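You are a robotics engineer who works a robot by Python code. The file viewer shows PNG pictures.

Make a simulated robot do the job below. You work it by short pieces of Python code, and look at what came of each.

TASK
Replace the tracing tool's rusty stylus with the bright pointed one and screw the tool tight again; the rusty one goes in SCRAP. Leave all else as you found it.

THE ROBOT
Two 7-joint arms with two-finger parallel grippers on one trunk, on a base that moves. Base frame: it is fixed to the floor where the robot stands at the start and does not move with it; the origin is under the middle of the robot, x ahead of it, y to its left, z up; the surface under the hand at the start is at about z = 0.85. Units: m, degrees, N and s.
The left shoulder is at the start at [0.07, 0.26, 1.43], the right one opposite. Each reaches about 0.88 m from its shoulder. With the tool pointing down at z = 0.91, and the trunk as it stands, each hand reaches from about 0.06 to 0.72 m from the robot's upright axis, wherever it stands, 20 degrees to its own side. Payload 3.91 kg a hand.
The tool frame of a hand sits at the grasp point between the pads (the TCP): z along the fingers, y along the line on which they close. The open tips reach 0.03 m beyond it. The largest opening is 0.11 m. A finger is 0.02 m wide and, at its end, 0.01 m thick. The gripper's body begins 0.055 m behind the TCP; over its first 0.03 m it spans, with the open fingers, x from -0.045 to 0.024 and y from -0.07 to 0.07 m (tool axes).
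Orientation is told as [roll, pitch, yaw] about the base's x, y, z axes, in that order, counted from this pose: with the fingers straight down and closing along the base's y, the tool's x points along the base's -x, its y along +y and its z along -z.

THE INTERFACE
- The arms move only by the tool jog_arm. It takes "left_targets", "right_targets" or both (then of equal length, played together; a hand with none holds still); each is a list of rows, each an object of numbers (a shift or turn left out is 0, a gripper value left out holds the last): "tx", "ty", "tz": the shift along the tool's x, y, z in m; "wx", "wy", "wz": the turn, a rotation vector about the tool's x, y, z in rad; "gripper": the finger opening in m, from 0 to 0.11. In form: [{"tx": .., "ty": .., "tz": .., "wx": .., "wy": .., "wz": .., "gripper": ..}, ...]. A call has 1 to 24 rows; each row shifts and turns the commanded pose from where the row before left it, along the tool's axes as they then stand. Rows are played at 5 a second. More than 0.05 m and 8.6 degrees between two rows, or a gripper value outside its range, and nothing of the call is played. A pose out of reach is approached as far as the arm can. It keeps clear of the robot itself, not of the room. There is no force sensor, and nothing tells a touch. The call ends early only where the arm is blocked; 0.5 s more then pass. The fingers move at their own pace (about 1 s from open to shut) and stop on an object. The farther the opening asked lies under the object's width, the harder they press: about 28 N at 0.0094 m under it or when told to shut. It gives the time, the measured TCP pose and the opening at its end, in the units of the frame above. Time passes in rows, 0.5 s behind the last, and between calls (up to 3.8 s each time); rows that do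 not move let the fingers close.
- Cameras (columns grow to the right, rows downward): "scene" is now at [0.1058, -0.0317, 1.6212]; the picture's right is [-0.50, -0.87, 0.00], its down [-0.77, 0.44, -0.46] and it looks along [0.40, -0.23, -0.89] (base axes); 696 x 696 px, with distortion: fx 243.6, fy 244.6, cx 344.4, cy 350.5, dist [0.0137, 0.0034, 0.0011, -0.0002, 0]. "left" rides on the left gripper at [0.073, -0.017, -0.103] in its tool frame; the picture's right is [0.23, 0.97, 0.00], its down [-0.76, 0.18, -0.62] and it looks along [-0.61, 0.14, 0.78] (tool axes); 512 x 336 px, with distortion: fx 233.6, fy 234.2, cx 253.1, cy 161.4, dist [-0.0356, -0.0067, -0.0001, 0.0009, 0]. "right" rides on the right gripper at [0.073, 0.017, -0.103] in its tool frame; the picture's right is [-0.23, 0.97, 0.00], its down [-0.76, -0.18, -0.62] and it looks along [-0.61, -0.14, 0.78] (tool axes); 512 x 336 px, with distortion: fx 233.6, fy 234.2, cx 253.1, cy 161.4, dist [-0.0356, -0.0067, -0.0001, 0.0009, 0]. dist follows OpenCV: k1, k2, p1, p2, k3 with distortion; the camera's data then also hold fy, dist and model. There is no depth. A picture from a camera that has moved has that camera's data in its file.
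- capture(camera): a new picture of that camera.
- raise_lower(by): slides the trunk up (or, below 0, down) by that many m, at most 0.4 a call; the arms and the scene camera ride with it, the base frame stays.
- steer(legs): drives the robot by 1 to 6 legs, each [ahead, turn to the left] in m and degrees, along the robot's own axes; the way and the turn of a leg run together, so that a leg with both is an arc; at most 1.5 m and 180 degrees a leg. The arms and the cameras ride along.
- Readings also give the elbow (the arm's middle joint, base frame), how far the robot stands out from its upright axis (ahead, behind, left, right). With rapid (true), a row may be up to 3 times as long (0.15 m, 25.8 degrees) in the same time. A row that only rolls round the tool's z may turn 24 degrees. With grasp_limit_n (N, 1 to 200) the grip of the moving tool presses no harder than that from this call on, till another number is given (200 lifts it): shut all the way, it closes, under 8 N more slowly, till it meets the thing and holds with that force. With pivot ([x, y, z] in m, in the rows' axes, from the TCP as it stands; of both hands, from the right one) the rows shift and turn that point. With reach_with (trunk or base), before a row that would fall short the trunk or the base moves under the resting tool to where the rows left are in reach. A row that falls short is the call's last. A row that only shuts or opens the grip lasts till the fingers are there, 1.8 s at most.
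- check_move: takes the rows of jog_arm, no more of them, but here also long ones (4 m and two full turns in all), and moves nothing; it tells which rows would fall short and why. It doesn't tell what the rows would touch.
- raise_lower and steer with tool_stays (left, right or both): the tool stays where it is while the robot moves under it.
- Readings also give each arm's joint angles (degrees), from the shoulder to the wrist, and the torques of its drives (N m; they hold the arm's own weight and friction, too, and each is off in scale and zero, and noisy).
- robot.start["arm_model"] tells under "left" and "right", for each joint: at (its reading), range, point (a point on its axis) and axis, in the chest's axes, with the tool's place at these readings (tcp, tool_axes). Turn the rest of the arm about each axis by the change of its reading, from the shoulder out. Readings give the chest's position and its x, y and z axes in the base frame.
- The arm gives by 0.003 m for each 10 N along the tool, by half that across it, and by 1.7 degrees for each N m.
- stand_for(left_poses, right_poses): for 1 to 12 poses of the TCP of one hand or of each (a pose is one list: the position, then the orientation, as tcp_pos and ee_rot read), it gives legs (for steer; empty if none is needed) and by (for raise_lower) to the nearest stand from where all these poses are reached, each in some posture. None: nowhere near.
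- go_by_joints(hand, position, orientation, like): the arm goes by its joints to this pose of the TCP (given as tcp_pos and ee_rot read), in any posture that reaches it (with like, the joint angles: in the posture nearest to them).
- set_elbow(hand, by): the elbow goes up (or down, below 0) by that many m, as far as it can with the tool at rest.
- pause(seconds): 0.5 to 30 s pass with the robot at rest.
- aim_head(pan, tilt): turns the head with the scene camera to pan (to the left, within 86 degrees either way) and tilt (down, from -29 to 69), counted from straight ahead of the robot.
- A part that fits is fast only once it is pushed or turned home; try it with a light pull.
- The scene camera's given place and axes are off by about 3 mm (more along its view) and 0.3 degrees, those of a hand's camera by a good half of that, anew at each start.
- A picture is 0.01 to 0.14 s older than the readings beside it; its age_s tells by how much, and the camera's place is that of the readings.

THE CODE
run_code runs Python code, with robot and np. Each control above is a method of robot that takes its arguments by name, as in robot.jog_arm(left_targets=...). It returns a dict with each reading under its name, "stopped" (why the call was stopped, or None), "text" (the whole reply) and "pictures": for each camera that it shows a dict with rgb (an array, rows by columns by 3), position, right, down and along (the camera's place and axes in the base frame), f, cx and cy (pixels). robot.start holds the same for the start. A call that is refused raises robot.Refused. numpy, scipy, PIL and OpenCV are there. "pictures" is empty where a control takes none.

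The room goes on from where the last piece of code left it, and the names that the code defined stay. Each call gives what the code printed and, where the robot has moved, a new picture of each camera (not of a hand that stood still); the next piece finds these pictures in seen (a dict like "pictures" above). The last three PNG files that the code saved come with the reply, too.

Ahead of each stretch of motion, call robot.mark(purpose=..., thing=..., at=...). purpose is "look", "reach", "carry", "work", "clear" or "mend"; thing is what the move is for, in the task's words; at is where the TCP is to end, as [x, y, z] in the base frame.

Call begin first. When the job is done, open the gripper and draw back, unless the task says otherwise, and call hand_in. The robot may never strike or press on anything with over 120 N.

Request:
begin()

```text
The code runs in /workdir/runs/start0.
time: 0.0
left_tcp_pos: [0.6154, 0.1495, 1.092]
left_ee_rot: [0.0, 0.2, -0.1]
left_width: 0.11
left_joint angles: [98.1, 7.6, -128.3, 70.5, -56.7, 19.4, 155.9]
left_joint torques: [27.71, 1.28, 3.42, -4.9, -0.06, 0.45, -0.19]
left_elbow: [0.447, 0.286, 1.4643]
right_tcp_pos: [0.5543, -0.2612, 0.9664]
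right_ee_rot: [0.1, -0.1, 0.0]
right_width: 0.1102
right_joint angles: [25.7, -5.1, 15.9, 81.2, -38.0, -108.6, 24.2]
right_joint torques: [19.62, -0.08, -2.78, 7.74, 0.19, -0.09, 0.0]
right_elbow: [0.2592, -0.2347, 1.1054]
trunk travel left (down, up): [-0.94, 0.0]
robot x, y, heading: [-0.0014, -0.0012, -0.0]
stands out: [0.666, 0.284, 0.368, 0.344]
chest position: [0.0008, -0.0005, 1.4302]
chest axes: [[1.0, 0.0, -0.0002], [0.0, 1.0, 0.0], [0.0002, 0.0, 1.0]]
head pan, tilt: [-29.8, 62.4]
at 0 s; pictures: scene, right, left
```

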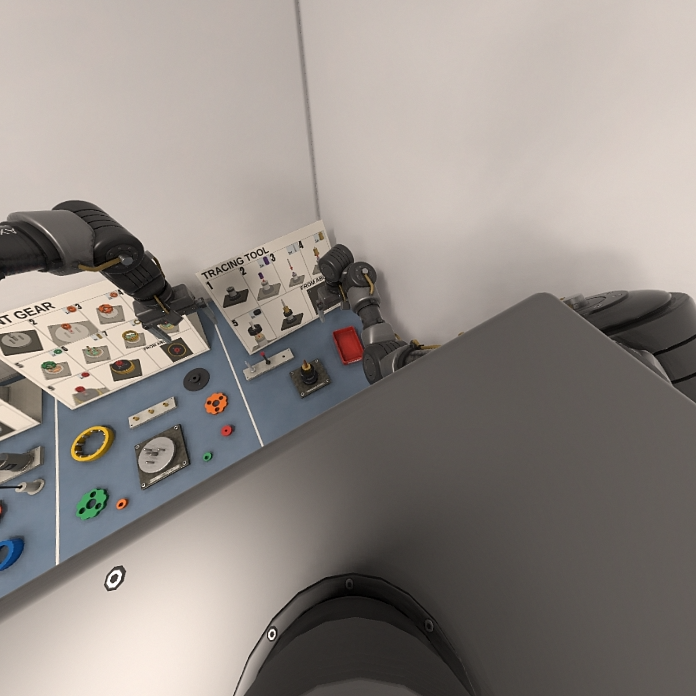

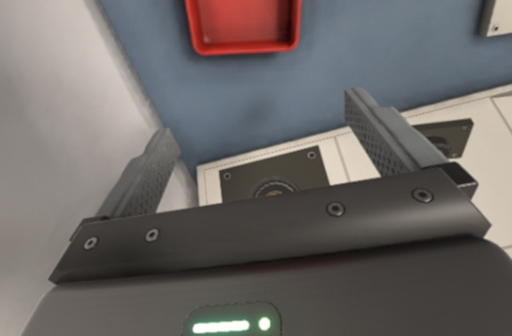

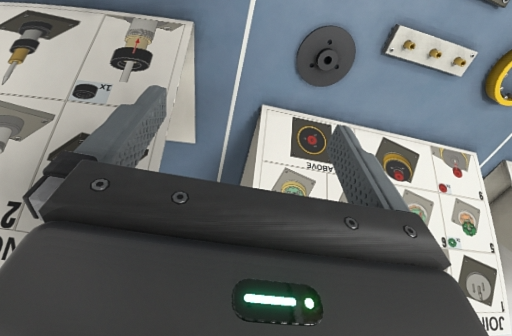

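```python
from PIL import Image
import cv2, json
S=robot.start
print(S.keys())
for k,v in S['pictures'].items():
    print(k,{a:b for a,b in v.items() if a!='rgb'})
print(S['arm_model'])
def crop(p,box,s,name):
    im=Image.fromarray(p['rgb'] if isinstance(p,dict) else p).crop(box)
    im=im.resize((int(im.width*s),int(im.height*s)),Image.LANCZOS); im.save(name)
p=S['pictures']['scene']
crop(p,(185,205,385,415),5,'a.png')
crop(p,(235,310,375,410),8,'b.png')
```

```text
dict_keys(['stopped', 'text', 'time', 'left_tcp_pos', 'left_ee_rot', 'left_width', 'left_joint angles', 'left_joint torques', 'left_elbow', 'right_tcp_pos', 'right_ee_rot', 'right_width', 'right_joint angles', 'right_joint torques', 'right_elbow', 'trunk travel left (down, up)', 'robot x, y, heading', 'stands out', 'chest position', 'chest axes', 'head pan, tilt', 'pictures', 'arm_model'])
scene {'position': array([ 0.1058, -0.0317,  1.6212]), 'right': array([-4.966e-01, -8.680e-01,  1.000e-04]), 'down': array([-0.7691,  0.44  , -0.4635]), 'along': array([ 0.4023, -0.2302, -0.8861]), 'f': 243.6, 'cx': 344.4, 'cy': 350.5, 'fy': 244.6, 'dist': array([ 0.0137,  0.0034,  0.0011, -0.0002,  0.    ]), 'model': 'radial', 'age_s': 0.034}
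right {'position': array([ 0.4808, -0.2445,  1.0686]), 'right': array([ 0.227 ,  0.9739, -0.001 ]), 'down': array([ 0.7616, -0.1769,  0.6235]), 'along': array([ 0.607 , -0.1422, -0.7818]), 'f': 233.6, 'cx': 253.1, 'cy': 161.4, 'fy': 234.2, 'dist': array([-0.0356, -0.0067, -0.0001,  0.0009,  0.    ]), 'model': 'radial', 'age_s': 0.027}
left {'position': array([0.5431, 0.1318, 1.1948]), 'right': array([-0.2274,  0.9738, -0.001 ]), 'down': array([0.7614, 0.1785, 0.6232]), 'along': array([ 0.607 ,  0.141 , -0.7821]), 'f': 233.6, 'cx': 253.1, 'cy': 161.4, 'fy': 234.2, 'dist': array([-0.0356, -0.0067, -0.0001,  0.0009,  0.    ]), 'model': 'radial', 'age_s': 0.026}
{'left': {'at': [98.11, 7.61, -128.35, 70.46, -56.71, 19.44, 155.92], 'range': [[-66.0, 170.0], [-23.0, 147.0], [-147.0, 147.0], [2.0, 144.0], [-84.0, 84.0], [-115.0, 115.0], [-172.0, 172.0]], 'point': [[0.0697, 0.1878, 0.0001], [0.0697, 0.2602, 0.0001], [0.1811, 0.2752, 0.016], [0.4469, 0.2862, 0.0345], [0.5914, 0.1384, -0.0755], [0.6149, 0.1489, -0.1486], [0.6149, 0.149, -0.2036]], 'axis': [[0.0, -1.0, 0.0], [-0.1413, 0.0, 0.99], [-0.9812, -0.1325, -0.14], [0.0295, 0.6149, -0.788], [-0.8611, -0.3848, -0.3324], [-0.4082, 0.9129, 0.0006], [0.0006, -0.0004, 1.0]], 'slides': [False, False, False, False, False, False, False], 'tcp': [0.6148, 0.149, -0.3386], 'tool_axes': [[-1.0, -0.0002, 0.0006], [-0.0002, 1.0, 0.0004], [-0.0006, 0.0004, -1.0]]}, 'right': {'at': [25.7, -5.13, 15.94, 81.16, -38.04, -108.63, 24.18], 'range': [[-66.0, 170.0], [-23.0, 147.0], [-147.0, 147.0], [2.0, 144.0], [-84.0, 84.0], [-115.0, 115.0], [-172.0, 172.0]], 'point': [[0.0697, -0.1878, 0.0001], [0.0697, -0.2601, 0.0001], [0.1188, -0.25, -0.1018], [0.2604, -0.2348, -0.3272], [0.486, -0.2902, -0.298], [0.553, -0.2602, -0.2732], [0.5531, -0.2602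, -0.3282]], 'axis': [[0.0, -1.0, 0.0], [-0.901, 0.0, -0.4339], [0.4322, 0.0894, -0.8974], [-0.2101, -0.9577, -0.1966], [0.2922, 0.1304, -0.9474], [0.4095, -0.9123, 0.0008], [0.0009, -0.0005, -1.0]], 'slides': [False, False, False, False, False, False, False], 'tcp': [0.5532, -0.2602, -0.4632], 'tool_axes': [[-1.0, 0.0002, -0.0009], [0.0002, 1.0, -0.0005], [0.0009, -0.0005, -1.0]]}}
at 0 s; pictures: a.png, b.png
```

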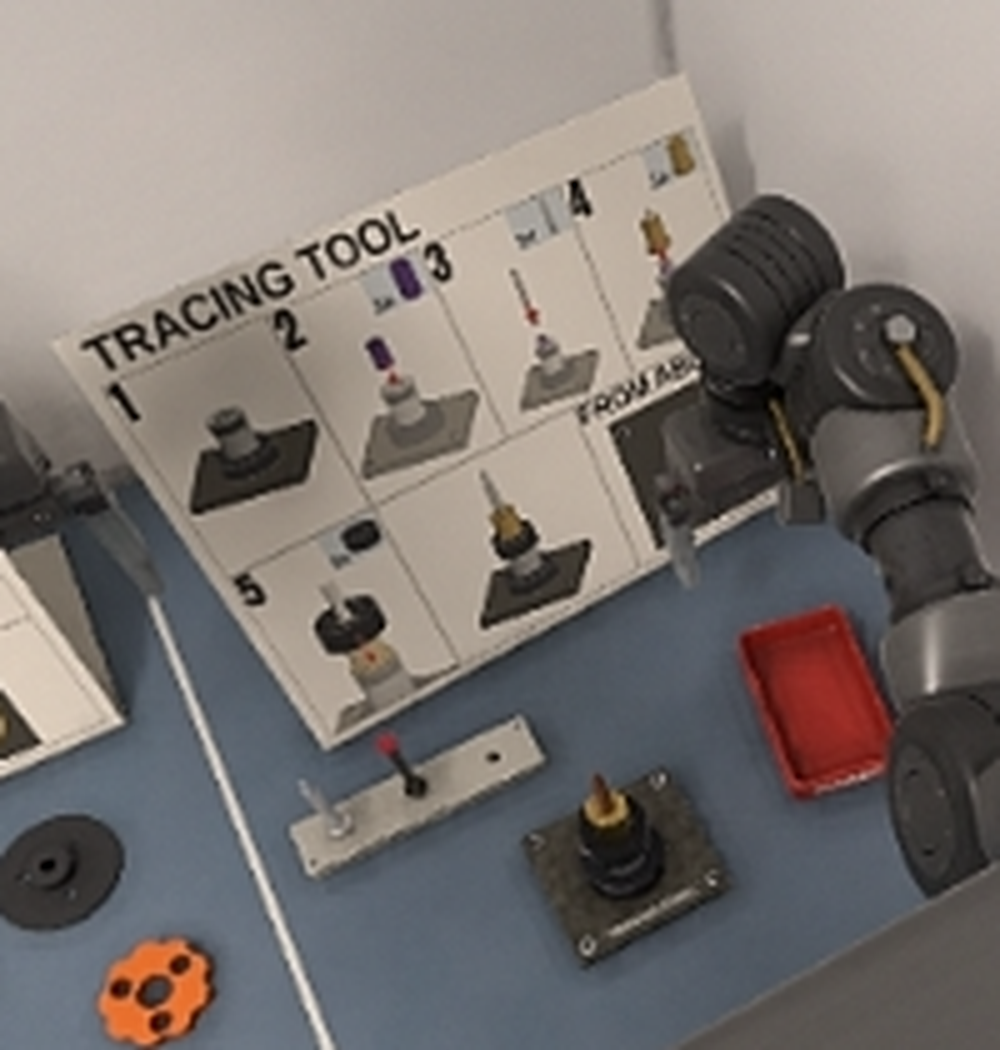

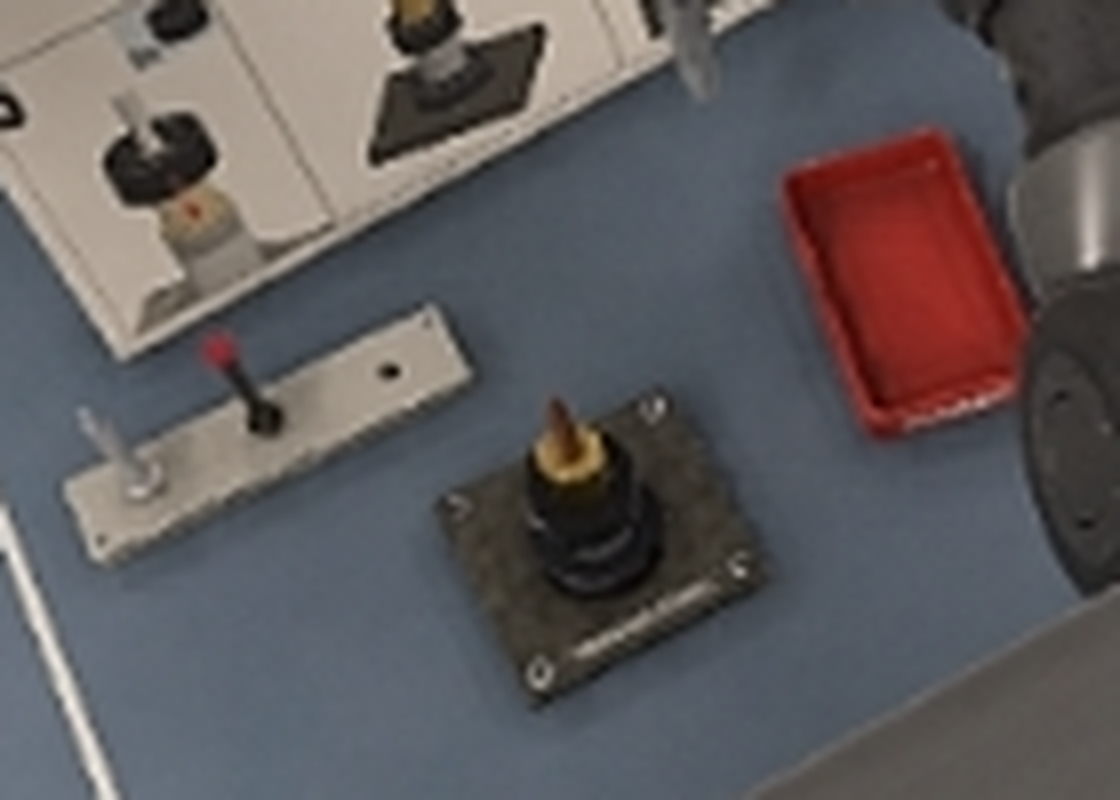

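```python
from scipy.spatial.transform import Rotation as Rot
def K(p): return np.array([[p['f'],0,p['cx']],[0,p['fy'],p['cy']],[0,0,1.]])
def Rc(p):
    M=np.array([p['right'],p['down'],p['along']],float).T
    U,_,V=np.linalg.svd(M); return U@V
def ray(p,u,v):
    x=cv2.undistortPoints(np.array([[[u,v]]],float),K(p),np.array(p['dist'],float))[0,0]
    d=Rc(p)@np.array([x[0],x[1],1.]); return d/np.linalg.norm(d)
def onz(p,u,v,z):
    d=ray(p,u,v); o=np.array(p['position']); return o+d*(z-o[2])/d[2]
def proj(p,X):
    X=np.atleast_2d(np.array(X,float)); c=(X-np.array(p['position']))@Rc(p)
    return cv2.projectPoints(c,np.zeros(3),np.zeros(3),K(p),np.array(p['dist'],float))[0][:,0]
def tri(obs):
    A=np.zeros((3,3));b=np.zeros(3)
    for p,u,v in obs:
        d=ray(p,u,v);M=np.eye(3)-np.outer(d,d);A+=M;b+=M@np.array(p['position'])
    X=np.linalg.solve(A,b)
    return X,[ (proj(p,X)[0]-[u,v]).round(1) for p,u,v in obs]
np.set_printoptions(precision=4,suppress=True)
p=S['pictures']['scene']
def B(x,y): return (235+x/8-.5,310+y/8-.5)
for n,(x,y) in dict(b1=(457,503),b2=(653,405),b3=(738,567),b4=(540,672),hole=(390,371),red=(265,420),br=(143,483),t1=(785,175),t2=(940,130),t3=(875,430),card=(122,358)).items():
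    print(n,onz(p,*B(x,y),0.85),onz(p,*B(x,y),0.86))
crop(S['pictures']['left'],(0,0,256,200),4,'a.png')
crop(S['pictures']['right'],(0,0,512,336),2,'b.png')
```

```text
b1 [ 0.4726 -0.0343  0.85  ] [ 0.4678 -0.0342  0.86  ]
b2 [ 0.4722 -0.1274  0.85  ] [ 0.4675 -0.1262  0.86  ]
b3 [ 0.3875 -0.1247  0.85  ] [ 0.3839 -0.1235  0.86  ]
b4 [ 0.3877 -0.0334  0.85  ] [ 0.384  -0.0334  0.86  ]
hole [ 0.5446 -0.0342  0.85  ] [ 0.5389 -0.0342  0.86  ]
red [0.5497 0.0222 0.85  ] [0.5439 0.0215 0.86  ]
br [0.5478 0.0783 0.85  ] [0.542  0.0768 0.86  ]
t1 [ 0.5472 -0.2338  0.85  ] [ 0.5415 -0.2312  0.86  ]
t2 [ 0.5328 -0.3091  0.85  ] [ 0.5273 -0.3055  0.86  ]
t3 [ 0.4136 -0.2057  0.85  ] [ 0.4096 -0.2035  0.86  ]
card [0.6093 0.0658 0.85  ] [0.6028 0.0645 0.86  ]
at 0 s; pictures: a.png, b.png
```

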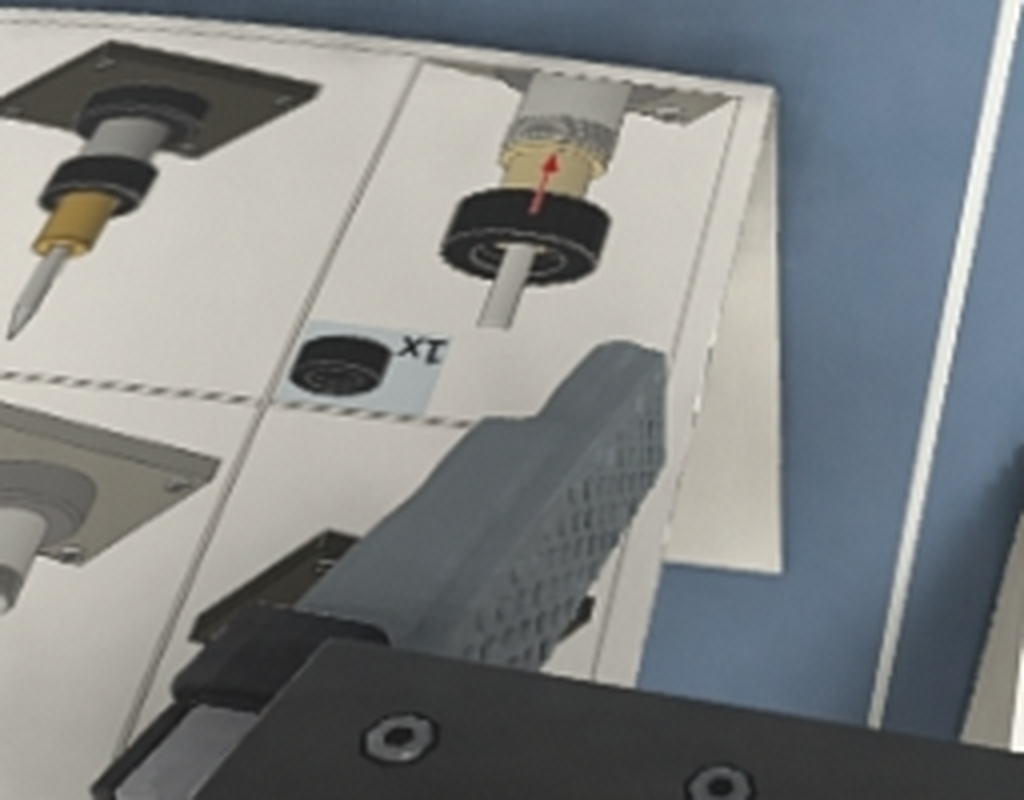

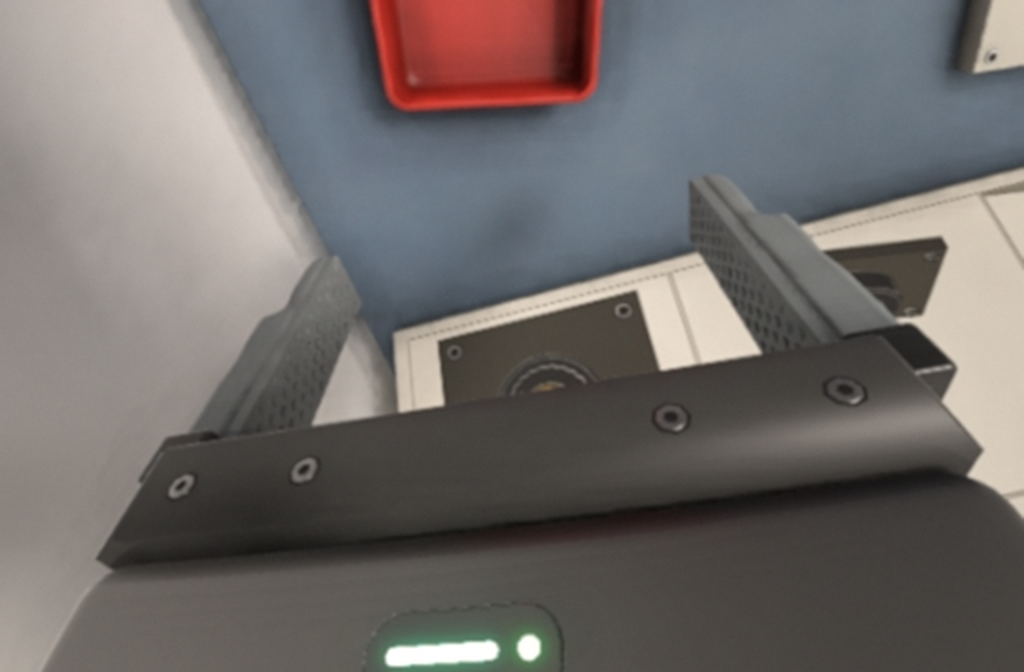

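```python
pr=S['pictures']['right']; pl=S['pictures']['left']
print('wall',onz(pr,100,0,.85),onz(pr,165,128,.85),onz(pr,195,175,.85))
print('card corner',tri([(p,*B(122,358)),(pl,193.5,22)]))
print('rack screw',tri([(p,*B(427,320)),(pr,495.5,28)]))
print('tray',tri([(p,*B(785,178)),(pr,297,49)]),tri([(p,*B(940,130)),(pr,196,53)]))
def axz(p,u,v,xy):
    d=ray(p,u,v);o=np.array(p['position']);t=((np.array(xy)-o[:2])@d[:2])/(d[:2]@d[:2]);return o+t*d
for n,q in dict(tip=(556,398),brasstop=(568,452),nut=(580,480),base=(598,540)).items(): print(n,axz(p,*B(*q),(0.426,-0.0795)))
print(axz(p,*B(85,408),(0.542,0.0768)),axz(p,*B(218,345),(0.543,0.0215)))
R0=np.diag([-1.,1,-1])
def RM(rpy): return Rot.from_euler('xyz',rpy,degrees=True).as_matrix()@R0
def RPY(R): return Rot.from_matrix(R@R0).as_euler('xyz',degrees=True)
last=S
def pose(h,r=None):
    r=r or last
    return np.array(r[h+'_tcp_pos'],float),RM(r[h+'_ee_rot'])
def rows_from(P0,Rr0,poses):
    rows=[];P,R=P0,Rr0
    for q in poses:
        P1,R1=q[0],q[1]
        t=R.T@(P1-P);w=Rot.from_matrix(R.T@R1).as_rotvec()
        d=dict(tx=t[0],ty=t[1],tz=t[2],wx=w[0],wy=w[1],wz=w[2])
        d={k:float(v) for k,v in d.items()}
        if len(q)>2 and q[2] is not None: d['gripper']=float(q[2])
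        rows.append(d);P,R=P1,R1
    return rows
P,R=pose('right')
print(robot.check_move(right_targets=rows_from(P,R,[(np.array([0.426,-0.08,1.04]),RM([0,0,0]))]))['text'])
```

```text
wall [ 0.4636 -0.3658  0.85  ] [ 0.5841 -0.3667  0.85  ] [ 0.6552 -0.3605  0.85  ]
card corner (array([0.6039, 0.0662, 0.8566]), [array([-0.2,  0.4]), array([-1.1,  0.5])])
rack screw (array([ 0.5508, -0.0583,  0.8636]), [array([0.2, 0.2]), array([0.4, 1.1])])
tray (array([ 0.5277, -0.2235,  0.8838]), [array([-0.3, -0.2]), array([-1.3, -1.2])]) (array([ 0.5143, -0.2967,  0.8835]), [array([-0.1,  0. ]), array([-0.5,  0. ])])
tip [ 0.4257 -0.0811  0.9894]
brasstop [ 0.4261 -0.079   0.9438]
nut [ 0.426  -0.0798  0.9163]
base [ 0.4261 -0.0788  0.8535]
[0.5424 0.0753 0.9316] [0.5431 0.0206 0.9309]
right hand would fall short: row 1 (row 1: the arm would meet the robot's body; short by 0.222 m and 0.0 degrees; another posture of the arm reaches the last pose; with reach_with the robot looks for a place from which the rows are in reach)
at 0 s; pictures: scene
```

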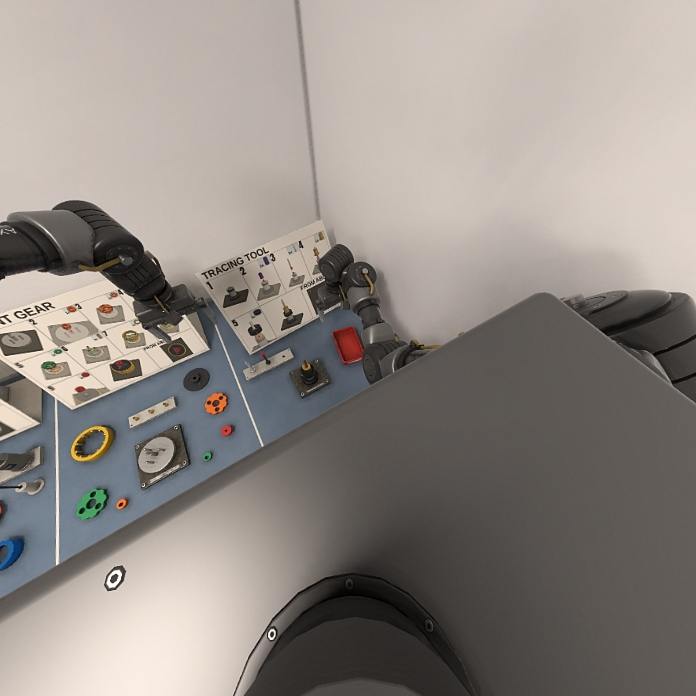

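```python
from scipy.optimize import least_squares
AM=S['arm_model']
def fk(h,q,chest=np.array([0.0008,-0.0005,1.4302])):
    m=AM[h];Rr=np.eye(3);t=np.zeros(3);pts=[]
    for i in range(7):
        a=np.array(m['axis'][i],float);a/=np.linalg.norm(a);c=np.array(m['point'][i])
        pts.append(Rr@c+t+chest)
        Ri=Rot.from_rotvec(a*np.radians(q[i]-m['at'][i])).as_matrix()
        t=t+Rr@(c-Ri@c);Rr=Rr@Ri
    return Rr@np.array(m['tcp'])+t+chest,Rr@np.array(m['tool_axes']).T,np.array(pts)
def iks(h,P,R,n=40,chest=np.array([0.0008,-0.0005,1.4302]),seed=0):
    rg=np.array(AM[h]['range']);rs=np.random.RandomState(seed);out=[]
    def f(q):
        a,b,_=fk(h,q,chest);return np.r_[(a-P)*10,Rot.from_matrix(b@R.T).as_rotvec()]
    for k in range(n):
        q0=rg[:,0]+rs.rand(7)*(rg[:,1]-rg[:,0])
        r=least_squares(f,q0,bounds=(rg[:,0],rg[:,1]),x_scale=50,max_nfev=60)
        if r.cost<1e-6: out.append(r.x)
    return out
import time;t0=time.time()
for P in ([0.426,-0.08,0.93],[0.426,-0.08,1.06]):
    print(P)
    for q in sorted(iks('right',np.array(P),R0,30),key=lambda q:fk('right',q)[2][3][2]):
        pts=fk('right',q)[2];print(q.round(0),pts[3].round(3),pts[4].round(3))
print(time.time()-t0)
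P,R=pose('left')
for tgt in ([0.426,-0.08,1.06],[0.426,-0.08,0.93],[0.47,-0.23,0.93]):
    print(robot.check_move(left_targets=rows_from(P,R,[(np.array(tgt),RM([0,0,0]))]))['text'])
```

```text
[0.426, -0.08, 0.93]
[   9.   -4.  -27.   97.    1. -106.   26.] [ 0.154 -0.22   1.062] [ 0.359 -0.113  1.098]
[   7.   -7.  -20.   97.  -15. -107.   35.] [ 0.148 -0.203  1.063] [ 0.365 -0.123  1.098]
[   7.   -9.  -16.   96.  -24. -107.   40.] [ 0.146 -0.191  1.065] [ 0.369 -0.128  1.097]
[  14.    2.  -44.   95.   37. -108.    7.] [ 0.185 -0.249  1.069] [ 0.353 -0.088  1.096]
[  17.    3.  -49.   94.   49. -109.    0.] [ 0.2   -0.256  1.073] [ 0.353 -0.08   1.094]
[  24.    5.  -61.   90.   73. -114.  -12.] [ 0.236 -0.266  1.089] [ 0.357 -0.065  1.088]
[  11.  -23.   10.   89.  -75. -115.   67.] [ 0.166 -0.12   1.091] [ 0.399 -0.145  1.087]
[ 56.  12. -87.  87. -84. -33. 163.] [ 0.385 -0.309  1.223] [ 0.466 -0.093  1.185]
[ 57.  12. -87.  88. -83. -32. 163.] [ 0.386 -0.309  1.225] [ 0.466 -0.092  1.186]
[  88.   -5. -146.   95.  -34.   -7. -172.] [ 0.445 -0.209  1.391] [ 0.435 -0.079  1.197]
[  88.   -6. -147.   95.  -33.   -6. -171.] [ 0.444 -0.207  1.393] [ 0.435 -0.079  1.197]
[  88.   -6. -147.   96.  -33.   -6. -171.] [ 0.444 -0.206  1.393] [ 0.435 -0.079  1.197]
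[0.426, -0.08, 1.06]
[  89.   10. -112.  109.  -70.   -8. -172.] [ 0.448 -0.297  1.411] [ 0.437 -0.079  1.327]
[  99.    4. -127.  111.  -53.   -4. -168.] [ 0.448 -0.264  1.47 ] [ 0.431 -0.079  1.327]
[ 107.   -4. -142.  112.  -35.   -0. -163.] [ 0.437 -0.215  1.518] [ 0.427 -0.08   1.327]
27.0490083694458
left hand would fall short: row 1 (row 1: joint 5, 7 at its end (1 is at the shoulder); short by 0.095 m and 0.0 degrees; another posture of the arm reaches the last pose; with reach_with the robot looks for a place from which the rows are in reach)
every row is in reach
left hand would fall short: row 1 (row 1: joint 2 at its end (1 is at the shoulder); short by 0.157 m and 0.0 degrees; no clear posture reaches the last pose from here; with reach_with the robot looks for a place from which the rows are in reach)
at 0 s; pictures: scene
```

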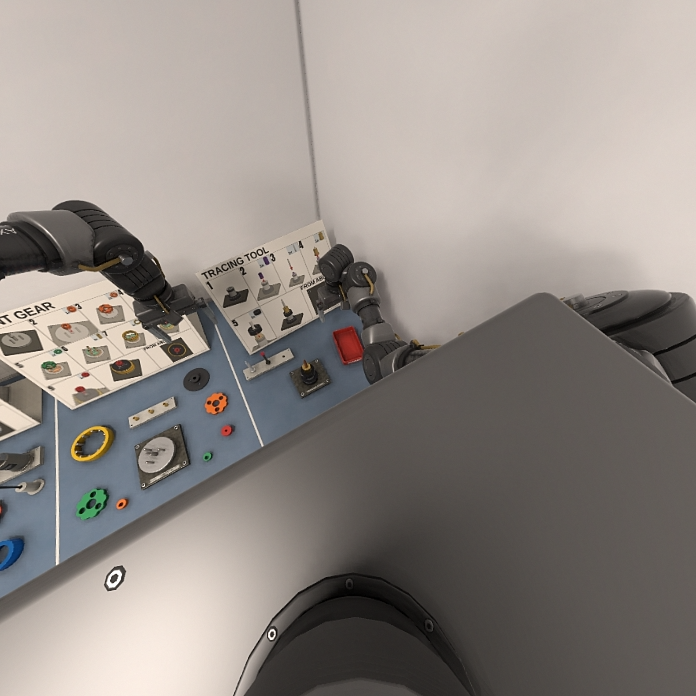

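```python
def chk(h,poses,r=None):
    P,R=pose(h,r)
    t=robot.check_move(**{h+'_targets':rows_from(P,R,poses)})['text'];return t.split('\nat ')[0]
A=np.array
T=A([0.426,-0.08,0])
def up(z,xy=None): 
    xy=T if xy is None else xy
    return A([xy[0],xy[1],z])
for y0 in (-45,-90):
  for yend in (-270,-300,-330,-360):
    ps=[(up(1.06),RM([0,0,y0])),(up(1.06),RM([0,0,-180])),(up(1.06),RM([0,0,yend])),(up(0.93),RM([0,0,yend]))]
    print(y0,yend,chk('left',ps))
for z in (0.93,1.06):
    for q in sorted(iks('left',up(z),RM([0,0,-120]),14),key=lambda q:fk('left',q)[2][3][2]):
        pts=fk('left',q)[2];print(z,q.round(0),pts[3].round(3),pts[4].round(3))
```

```text
-45 -270 every row is in reach
-45 -300 every row is in reach
-45 -330 every row is in reach
-45 -360 every row is in reach
-90 -270 every row is in reach
-90 -300 every row is in reach
-90 -330 every row is in reach
-90 -360 every row is in reach
0.93 [  18.  -16.  -40.   76.   -5. -100.  -73.] [0.201 0.133 1.097] [ 0.374 -0.024  1.107]
0.93 [  18.  -16.  -43.   76.    6. -100.  -81.] [0.203 0.135 1.097] [ 0.367 -0.032  1.107]
0.93 [  18.  -17.  -36.   75.  -17. -100.  -64.] [0.202 0.131 1.098] [ 0.383 -0.017  1.106]
0.93 [  18.  -17.  -35.   75.  -21. -100.  -61.] [0.202 0.13  1.099] [ 0.387 -0.015  1.106]
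0.93 [  19.  -20.  -27.   71.  -47. -100.  -42.] [0.213 0.119 1.107] [ 0.411 -0.005  1.106]
0.93 [ 54. -13. -80.  58. -84. -39.  35.] [0.365 0.146 1.22 ] [ 0.47  -0.059  1.18 ]
0.93 [ 54. -13. -81.  58. -83. -39.  35.] [0.366 0.146 1.221] [ 0.47  -0.06   1.181]
0.93 [ 54. -13. -81.  58. -83. -38.  35.] [0.367 0.146 1.222] [ 0.469 -0.06   1.181]
0.93 [ 55. -13. -83.  58. -82. -36.  36.] [0.37  0.146 1.226] [ 0.468 -0.062  1.182]
1.06 [ 80. -12. -98.  81. -83.  -9.  64.] [0.427 0.151 1.36 ] [ 0.438 -0.081  1.326]
1.06 [  81.  -12. -100.   82.  -81.   -7.   65.] [0.429 0.149 1.369] [ 0.436 -0.081  1.327]
1.06 [  82.  -12. -101.   82.  -79.   -7.   65.] [0.429 0.149 1.373] [ 0.435 -0.081  1.327]
at 0 s; pictures: scene
```

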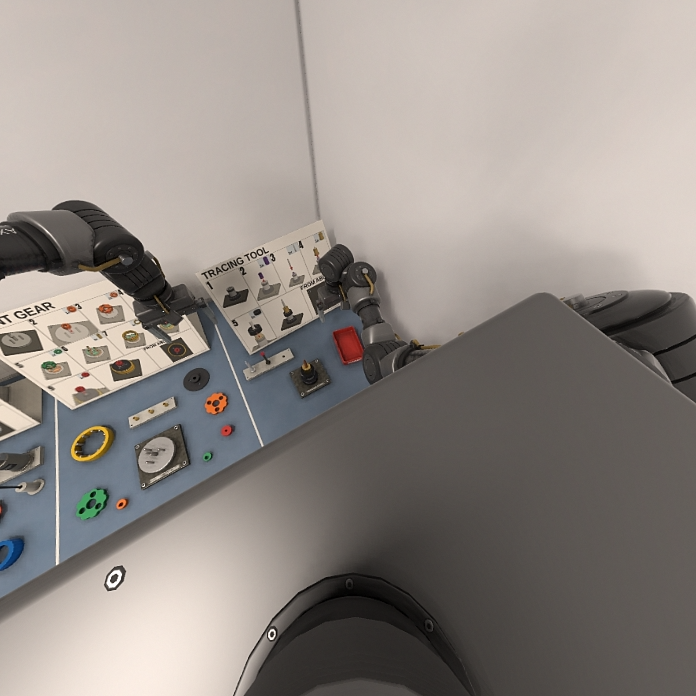

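```python
from scipy.spatial.transform import Slerp
CMD={'left':(A([0.6154,0.1495,1.092]),RM([0,0.2,-0.1])),'right':(A([0.5543,-0.2612,0.9664]),RM([0.1,-0.1,0]))}
PICS={}
def ease(n):
    if n<=2: return np.linspace(0,1,n+1)[1:]
    w=np.ones(n); w[0]=w[-1]=0.5
    return np.cumsum(w)/w.sum()
def seg(P0,e0,P1,e1,g=None,step=0.035,ang=8.0,n=None):
    P0,P1,e0,e1=[A(x,float) for x in (P0,P1,e0,e1)]
    if n is None:
        n=int(np.ceil(max(np.linalg.norm(P1-P0)/step,np.linalg.norm(e1-e0)/ang,1)))
        if n>=2:n+=1
    return [(P0+(P1-P0)*s,RM(e0+(e1-e0)*s),g) for s in ease(n)]
def show(r,hs=('left',)):
    print('t',r['time'],'stopped',r['stopped'])
    for h in hs: print(h,r[h+'_tcp_pos'],r[h+'_ee_rot'],'w',r[h+'_width'],'\n  q',r[h+'_joint angles'],'\n  tq',r[h+'_joint torques'],'elbow',r[h+'_elbow'])
def play(h,poses,quiet=False,**kw):
    global last
    rows=rows_from(*CMD[h],poses)
    r=robot.jog_arm(**{h+'_targets':rows},**kw); last=r
    CMD[h]=(poses[-1][0],poses[-1][1])
    if not quiet or r['stopped']: show(r,(h,))
    if r['stopped']: print(r['text'])
    return r
W1=A([0.49,0.045,1.04])
ps=seg(CMD['left'][0],[0,0.2,-0.1],W1,[0,0,-60],g=0.07)
print(len(ps),chk('left',ps))
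robot.mark(purpose='reach',thing="tracing tool's nut",at=[0.426,-0.08,0.94])
r=play('left',ps)
print(r['pictures'].keys())
PICS['w1']=robot.capture(camera='left')['pictures']['left']
crop(PICS['w1'],(0,0,512,230),3,'a.png')
```

```text
9 every row is in reach
t 2.4 stopped None
left [0.4892, 0.0439, 1.0382] [0.5, -0.1, -59.9] w 0.0698 
  q [94.1, -0.6, -126.2, 91.0, -53.8, 3.2, 121.6] 
  tq [25.0, 2.52, 2.86, -3.54, -0.01, 0.62, 0.12] elbow [0.4476, 0.2288, 1.4429]
dict_keys([])
at 2 s; pictures: scene, left, a.png
```

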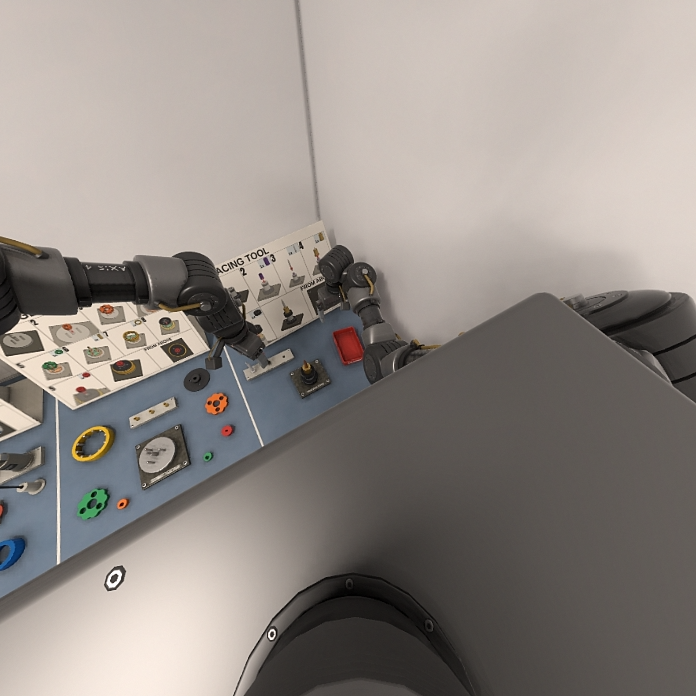

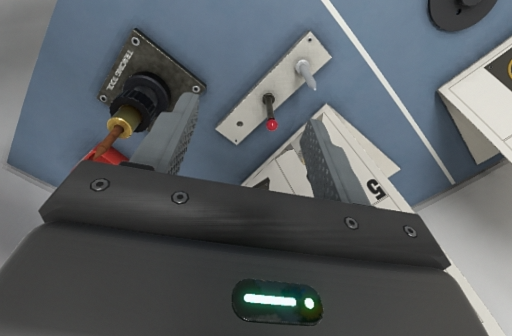

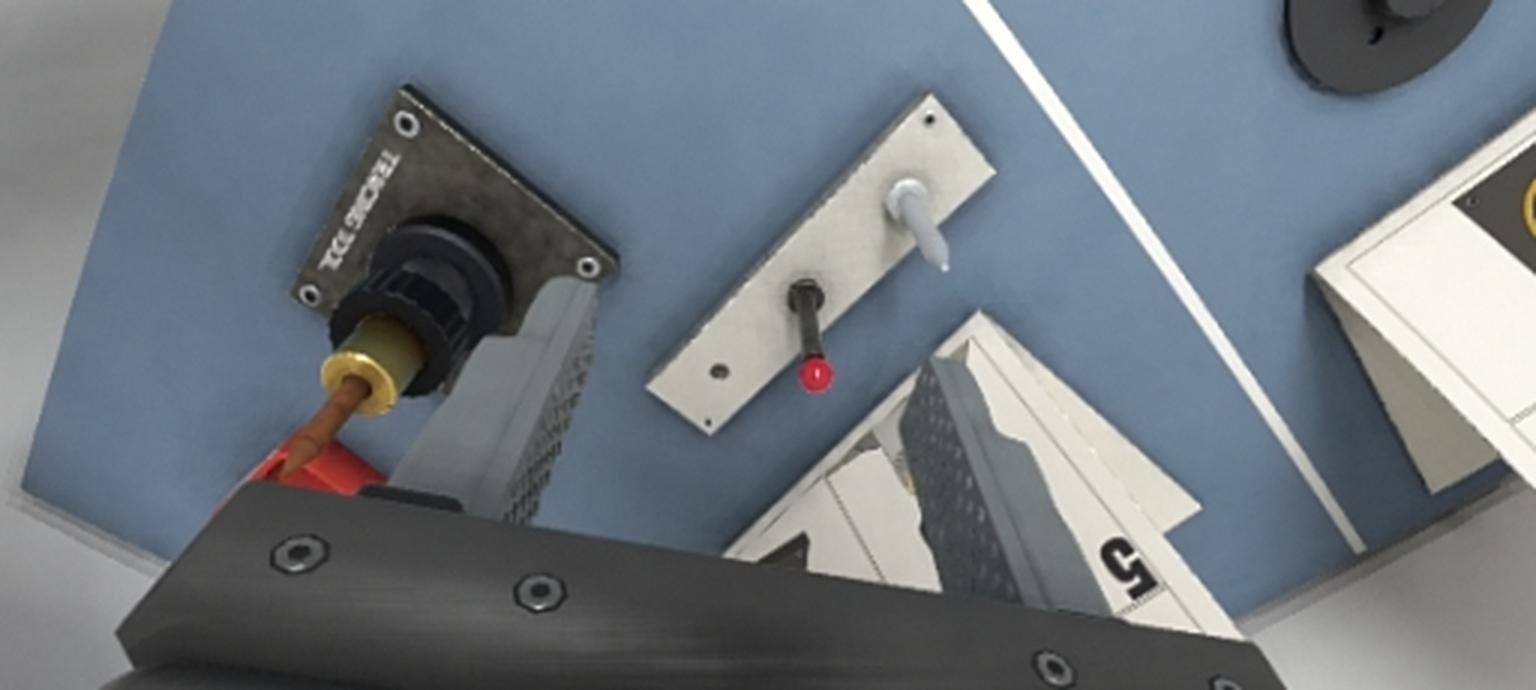

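```python
w=PICS['w1']
def C(x,y,s=3,o=(0,0)): return (o[0]+(x+.5)/s-.5,o[1]+(y+.5)/s-.5)
for n,a,b in [('b1',(457,503),(588,267)),('b3',(738,567),(309,294)),('b4',(540,672),(405,123)),('hole',(390,371),(719,371)),('ball',(220,350),(816,374)),('btip',(83,408),(946,269)),('bcollar',(143,480),(907,198)),('rtip',(556,396),(283,477)),('brass',(568,452),(357,383)),('rs1',(101,541),(929,119)),('rs2',(427,320),(709,422))]:
    print(n,*tri([(p,*B(*a)),(w,*C(*b))]))
crop(w,(80,50,200,170),8,'a.png');crop(w,(250,30,350,140),8,'b.png')
print({k:v for k,v in w.items() if k!='rgb'})
print(robot.capture(camera='left')['text'])
```

```text
b1 [ 0.4642 -0.0321  0.8611] [array([-0.2,  1. ]), array([0.5, 2.9])]
b3 [ 0.3813 -0.1218  0.862 ] [array([-0.1,  0.7]), array([0.5, 1.8])]
b4 [ 0.3814 -0.0314  0.8624] [array([-0.3,  0.8]), array([0.3, 2.5])]
hole [ 0.5379 -0.033   0.8563] [array([0. , 0.9]), array([0.7, 2.1])]
ball [0.5393 0.0219 0.9277] [array([0.1, 1. ]), array([1.1, 2.7])]
btip [0.539  0.077  0.9329] [array([-0.1,  0.9]), array([0.5, 3. ])]
bcollar [0.536  0.0771 0.8685] [array([-0.3,  0.9]), array([-0.2,  2.8])]
rtip [ 0.4233 -0.0802  0.991 ] [array([0. , 0.8]), array([1.1, 2.6])]
brass [ 0.4228 -0.0773  0.9451] [array([-0.1,  0.9]), array([0.9, 2.8])]
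rs1 [0.5184 0.1006 0.8712] [array([-0.4,  0.6]), array([-0.6,  2.1])]
rs2 [ 0.553  -0.0574  0.8563] [array([0.1, 0.8]), array([0.8, 1.8])]
{'position': array([0.4369, 0.0985, 1.1425]), 'right': array([0.7277, 0.6859, 0.0056]), 'down': array([ 0.5326, -0.5702,  0.6255]), 'along': array([ 0.4322, -0.4522, -0.7802]), 'f': 233.6, 'cx': 253.1, 'cy': 161.4, 'fy': 234.2, 'dist': array([-0.0356, -0.0067, -0.0001,  0.0009,  0.    ]), 'model': 'radial', 'age_s': 0.051}
taken
at 2 s; pictures: a.png, b.png
```

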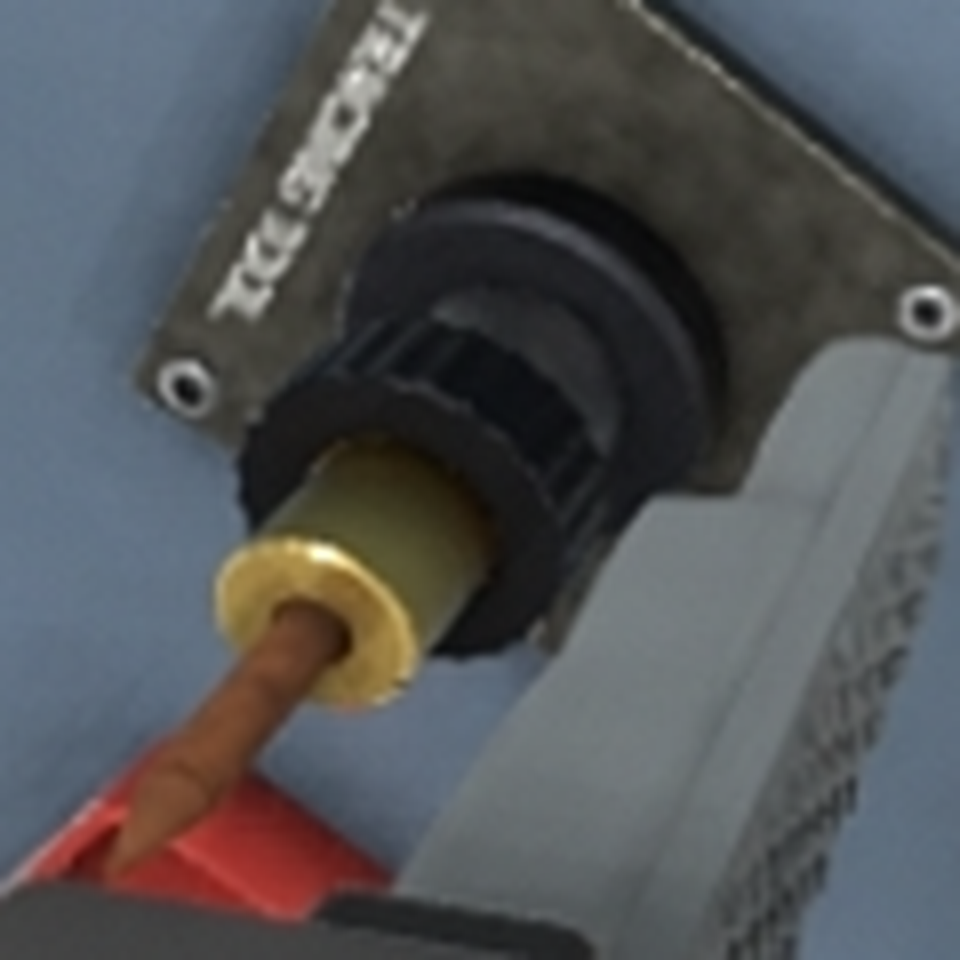

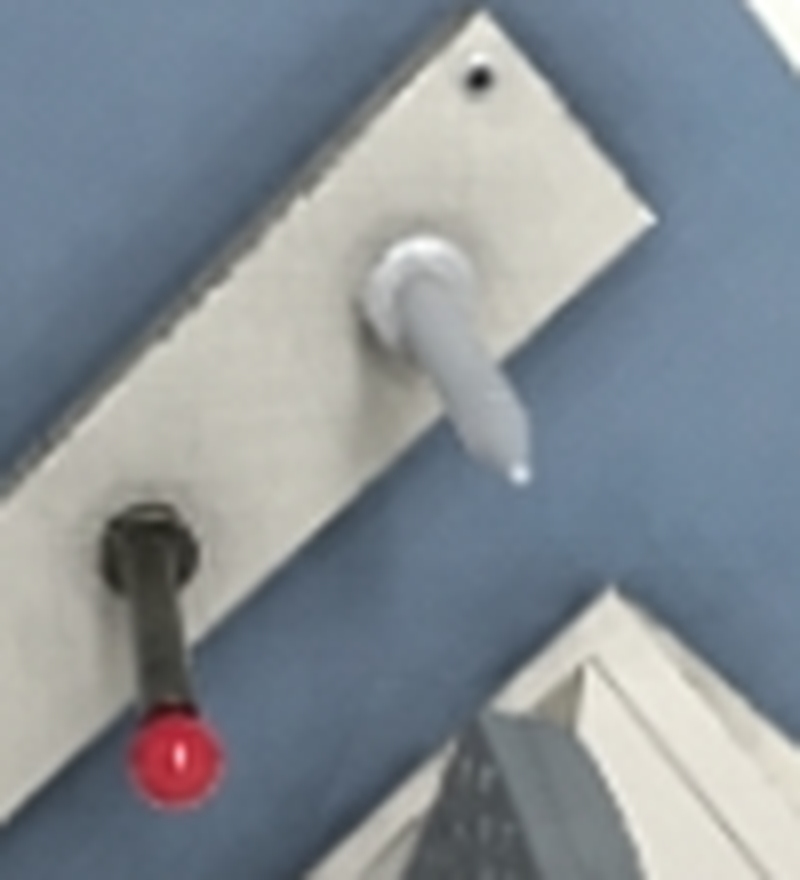

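```python
W2=A([0.423,-0.078,1.04])
ps=seg(W1,[0,0,-60],W2,[0,0,-175],g=0.07)
print(len(ps),chk('left',ps))
r=play('left',ps)
def cap(n,c='left'):
    r=robot.capture(camera=c);PICS[n]=r['pictures'][c];return PICS[n]
w2=cap('w2');crop(w2,(0,0,512,230),3,'a.png')
```

```text
16 every row is in reach
t 6.1 stopped None
left [0.4234, -0.0786, 1.0385] [0.0, 0.0, -175.2] w 0.0698 
  q [90.4, -16.7, -119.8, 84.7, -60.3, 2.9, 17.0] 
  tq [22.42, 1.16, 3.74, -2.89, -0.22, 0.58, -0.13] elbow [0.4235, 0.1245, 1.4196]
at 6 s; pictures: scene, left, a.png
```

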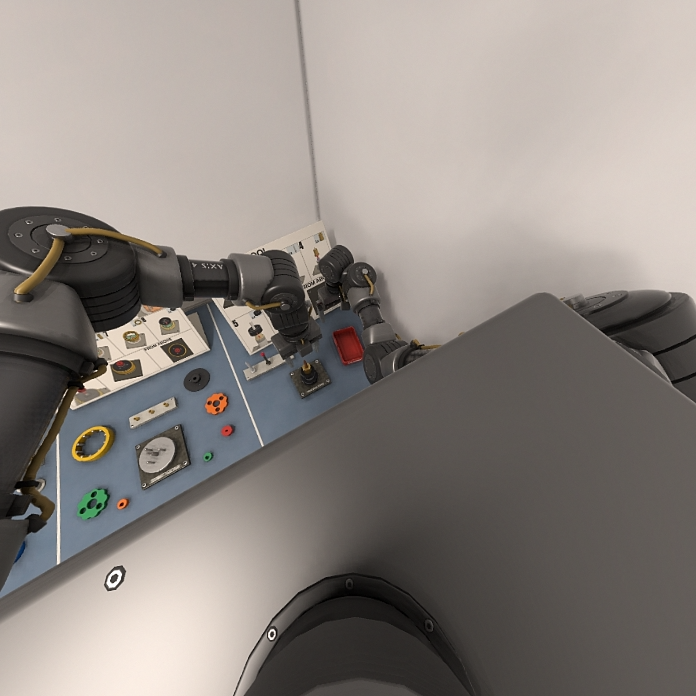

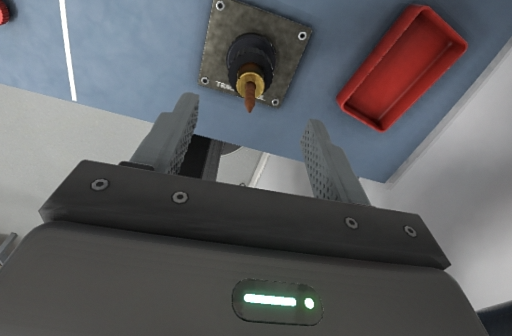

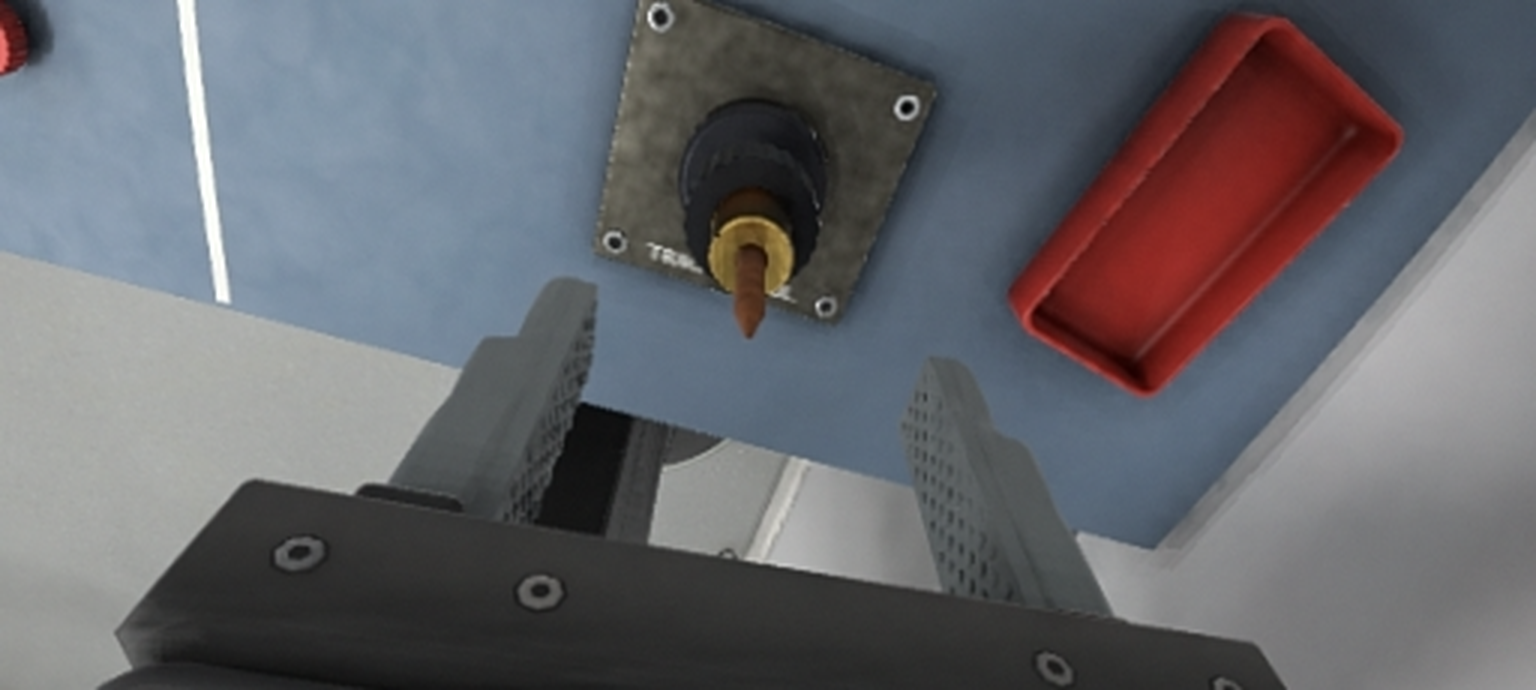

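```python
for n,a,b in [('b1',(588,267),(660,17)),('b3',(309,294),(825,306)),('b4',(405,123),(614,241)),('rtip',(283,477),(749,338)),('brass',(357,383),(751,256))]:
    print(n,*tri([(w,*C(*a)),(w2,*C(*b))]))
def circ(c,r,n=72):
    a=np.linspace(0,2*np.pi,n);return A(c)+r*np.c_[np.cos(a),np.sin(a),0*a]
def overlay(pic,box,s,curves,name,gam=0.7):
    im=Image.fromarray(((pic['rgb']/255.)**gam*255).astype(np.uint8)).crop(box);im=A(im.resize((int(im.width*s),int(im.height*s)),Image.BICUBIC)).copy()
    cols=[(0,255,0),(255,0,255),(0,255,255),(255,255,0),(255,0,0),(0,0,255)]
    for i,X in enumerate(curves):
        uv=(proj(pic,X)-box[:2]+.5)*s-.5
        if len(uv)==1: cv2.drawMarker(im,tuple(int(round(x)) for x in uv[0]),cols[i%6],cv2.MARKER_CROSS,12,1)
        else: cv2.polylines(im,[np.round(uv*16).astype(np.int32)],False,cols[i%6],1,cv2.LINE_AA,4)
    if name: Image.fromarray(im).save(name)
    return im
c=A([0.423,-0.078,0])
cv=[circ(up(0.945,c),0.0115),circ(up(0.92,c),0.02),circ(up(0.90,c),0.02),[up(0.99,c)]]
overlay(w,(80,50,200,170),8,cv,'a.png');overlay(w2,(195,10,305,120),8,cv,'b.png')
```

```text
b1 [ 0.4624 -0.0299  0.8592] [array([0.6, 0.2]), array([0.1, 0.8])]
b3 [ 0.3801 -0.1222  0.8579] [array([1.1, 0.2]), array([-0.,  1.])]
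b4 [ 0.3805 -0.0301  0.8594] [array([1.2, 0.4]), array([0.1, 1.1])]
rtip [ 0.4216 -0.0765  0.9924] [array([-0.2,  0. ]), array([-0. , -0.2])]
brass [ 0.4215 -0.0765  0.9424] [array([1.2, 0.1]), array([0. , 1.2])]
at 6 s; pictures: a.png, b.png
```

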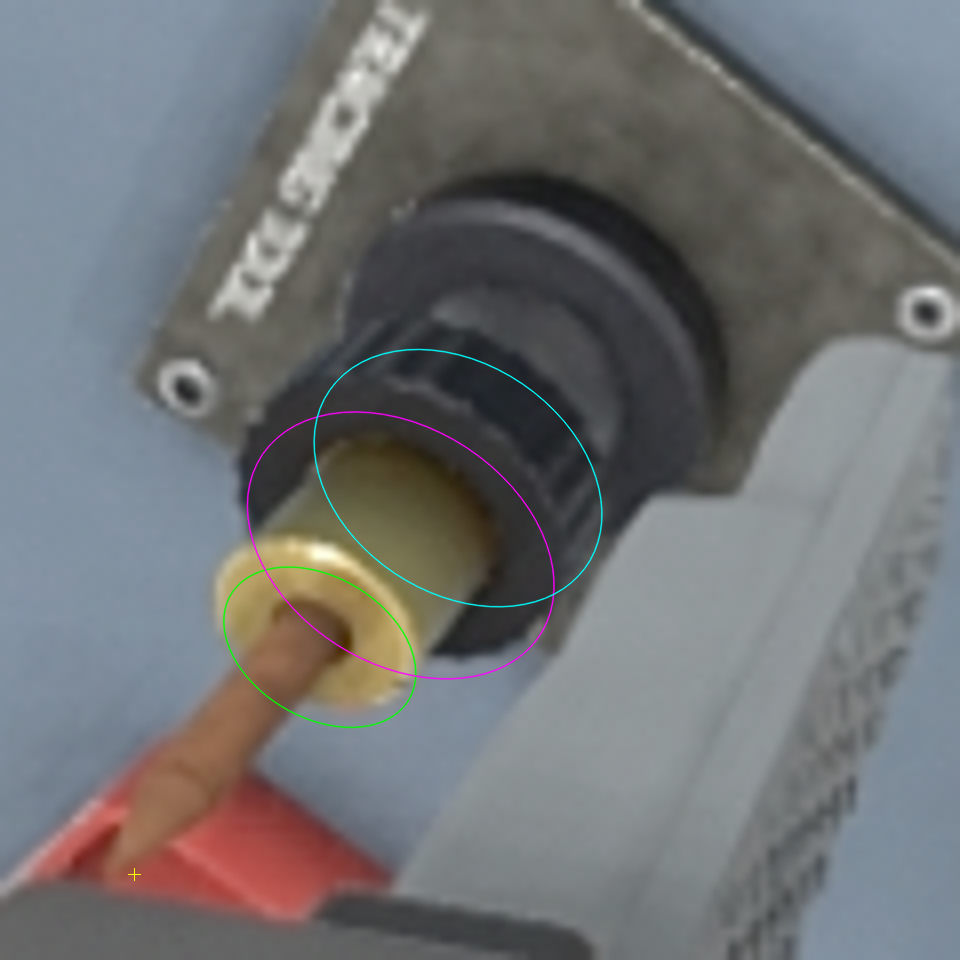

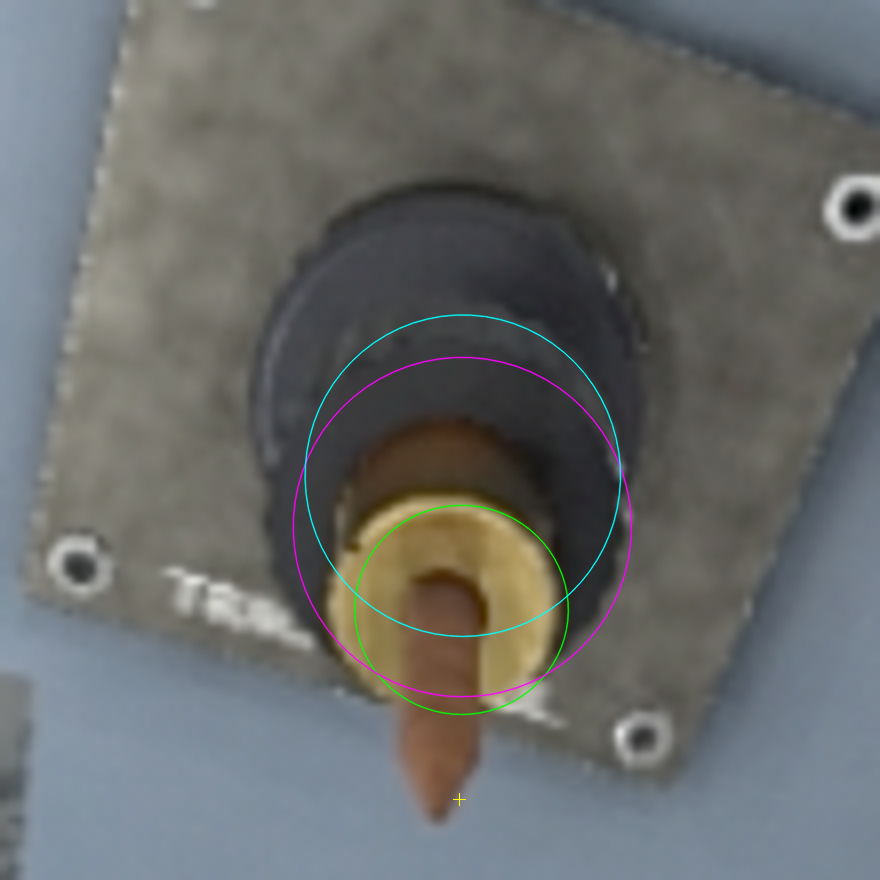

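```python
T=A([0.4215,-0.0763,0])
W3=up(0.985)
ps=seg(W2,[0,0,-175],W3,[0,0,-255],g=0.07)
print(len(ps),chk('left',ps+[(up(0.94),RM([0,0,-315]))]))
r=play('left',ps)
w3=cap('w3');crop(w3,(150,0,360,210),5,'a.png')
```

```text
11 every row is in reach
t 8.7 stopped None
left [0.4228, -0.0771, 0.9829] [-0.1, -0.2, 105.2] w 0.0698 
  q [79.4, -15.4, -116.3, 76.8, -65.2, -4.7, -71.3] 
  tq [21.16, -0.96, 4.34, -1.34, -0.18, 0.41, -0.19] elbow [0.4196, 0.1332, 1.3501]
at 9 s; pictures: scene, left, a.png
```

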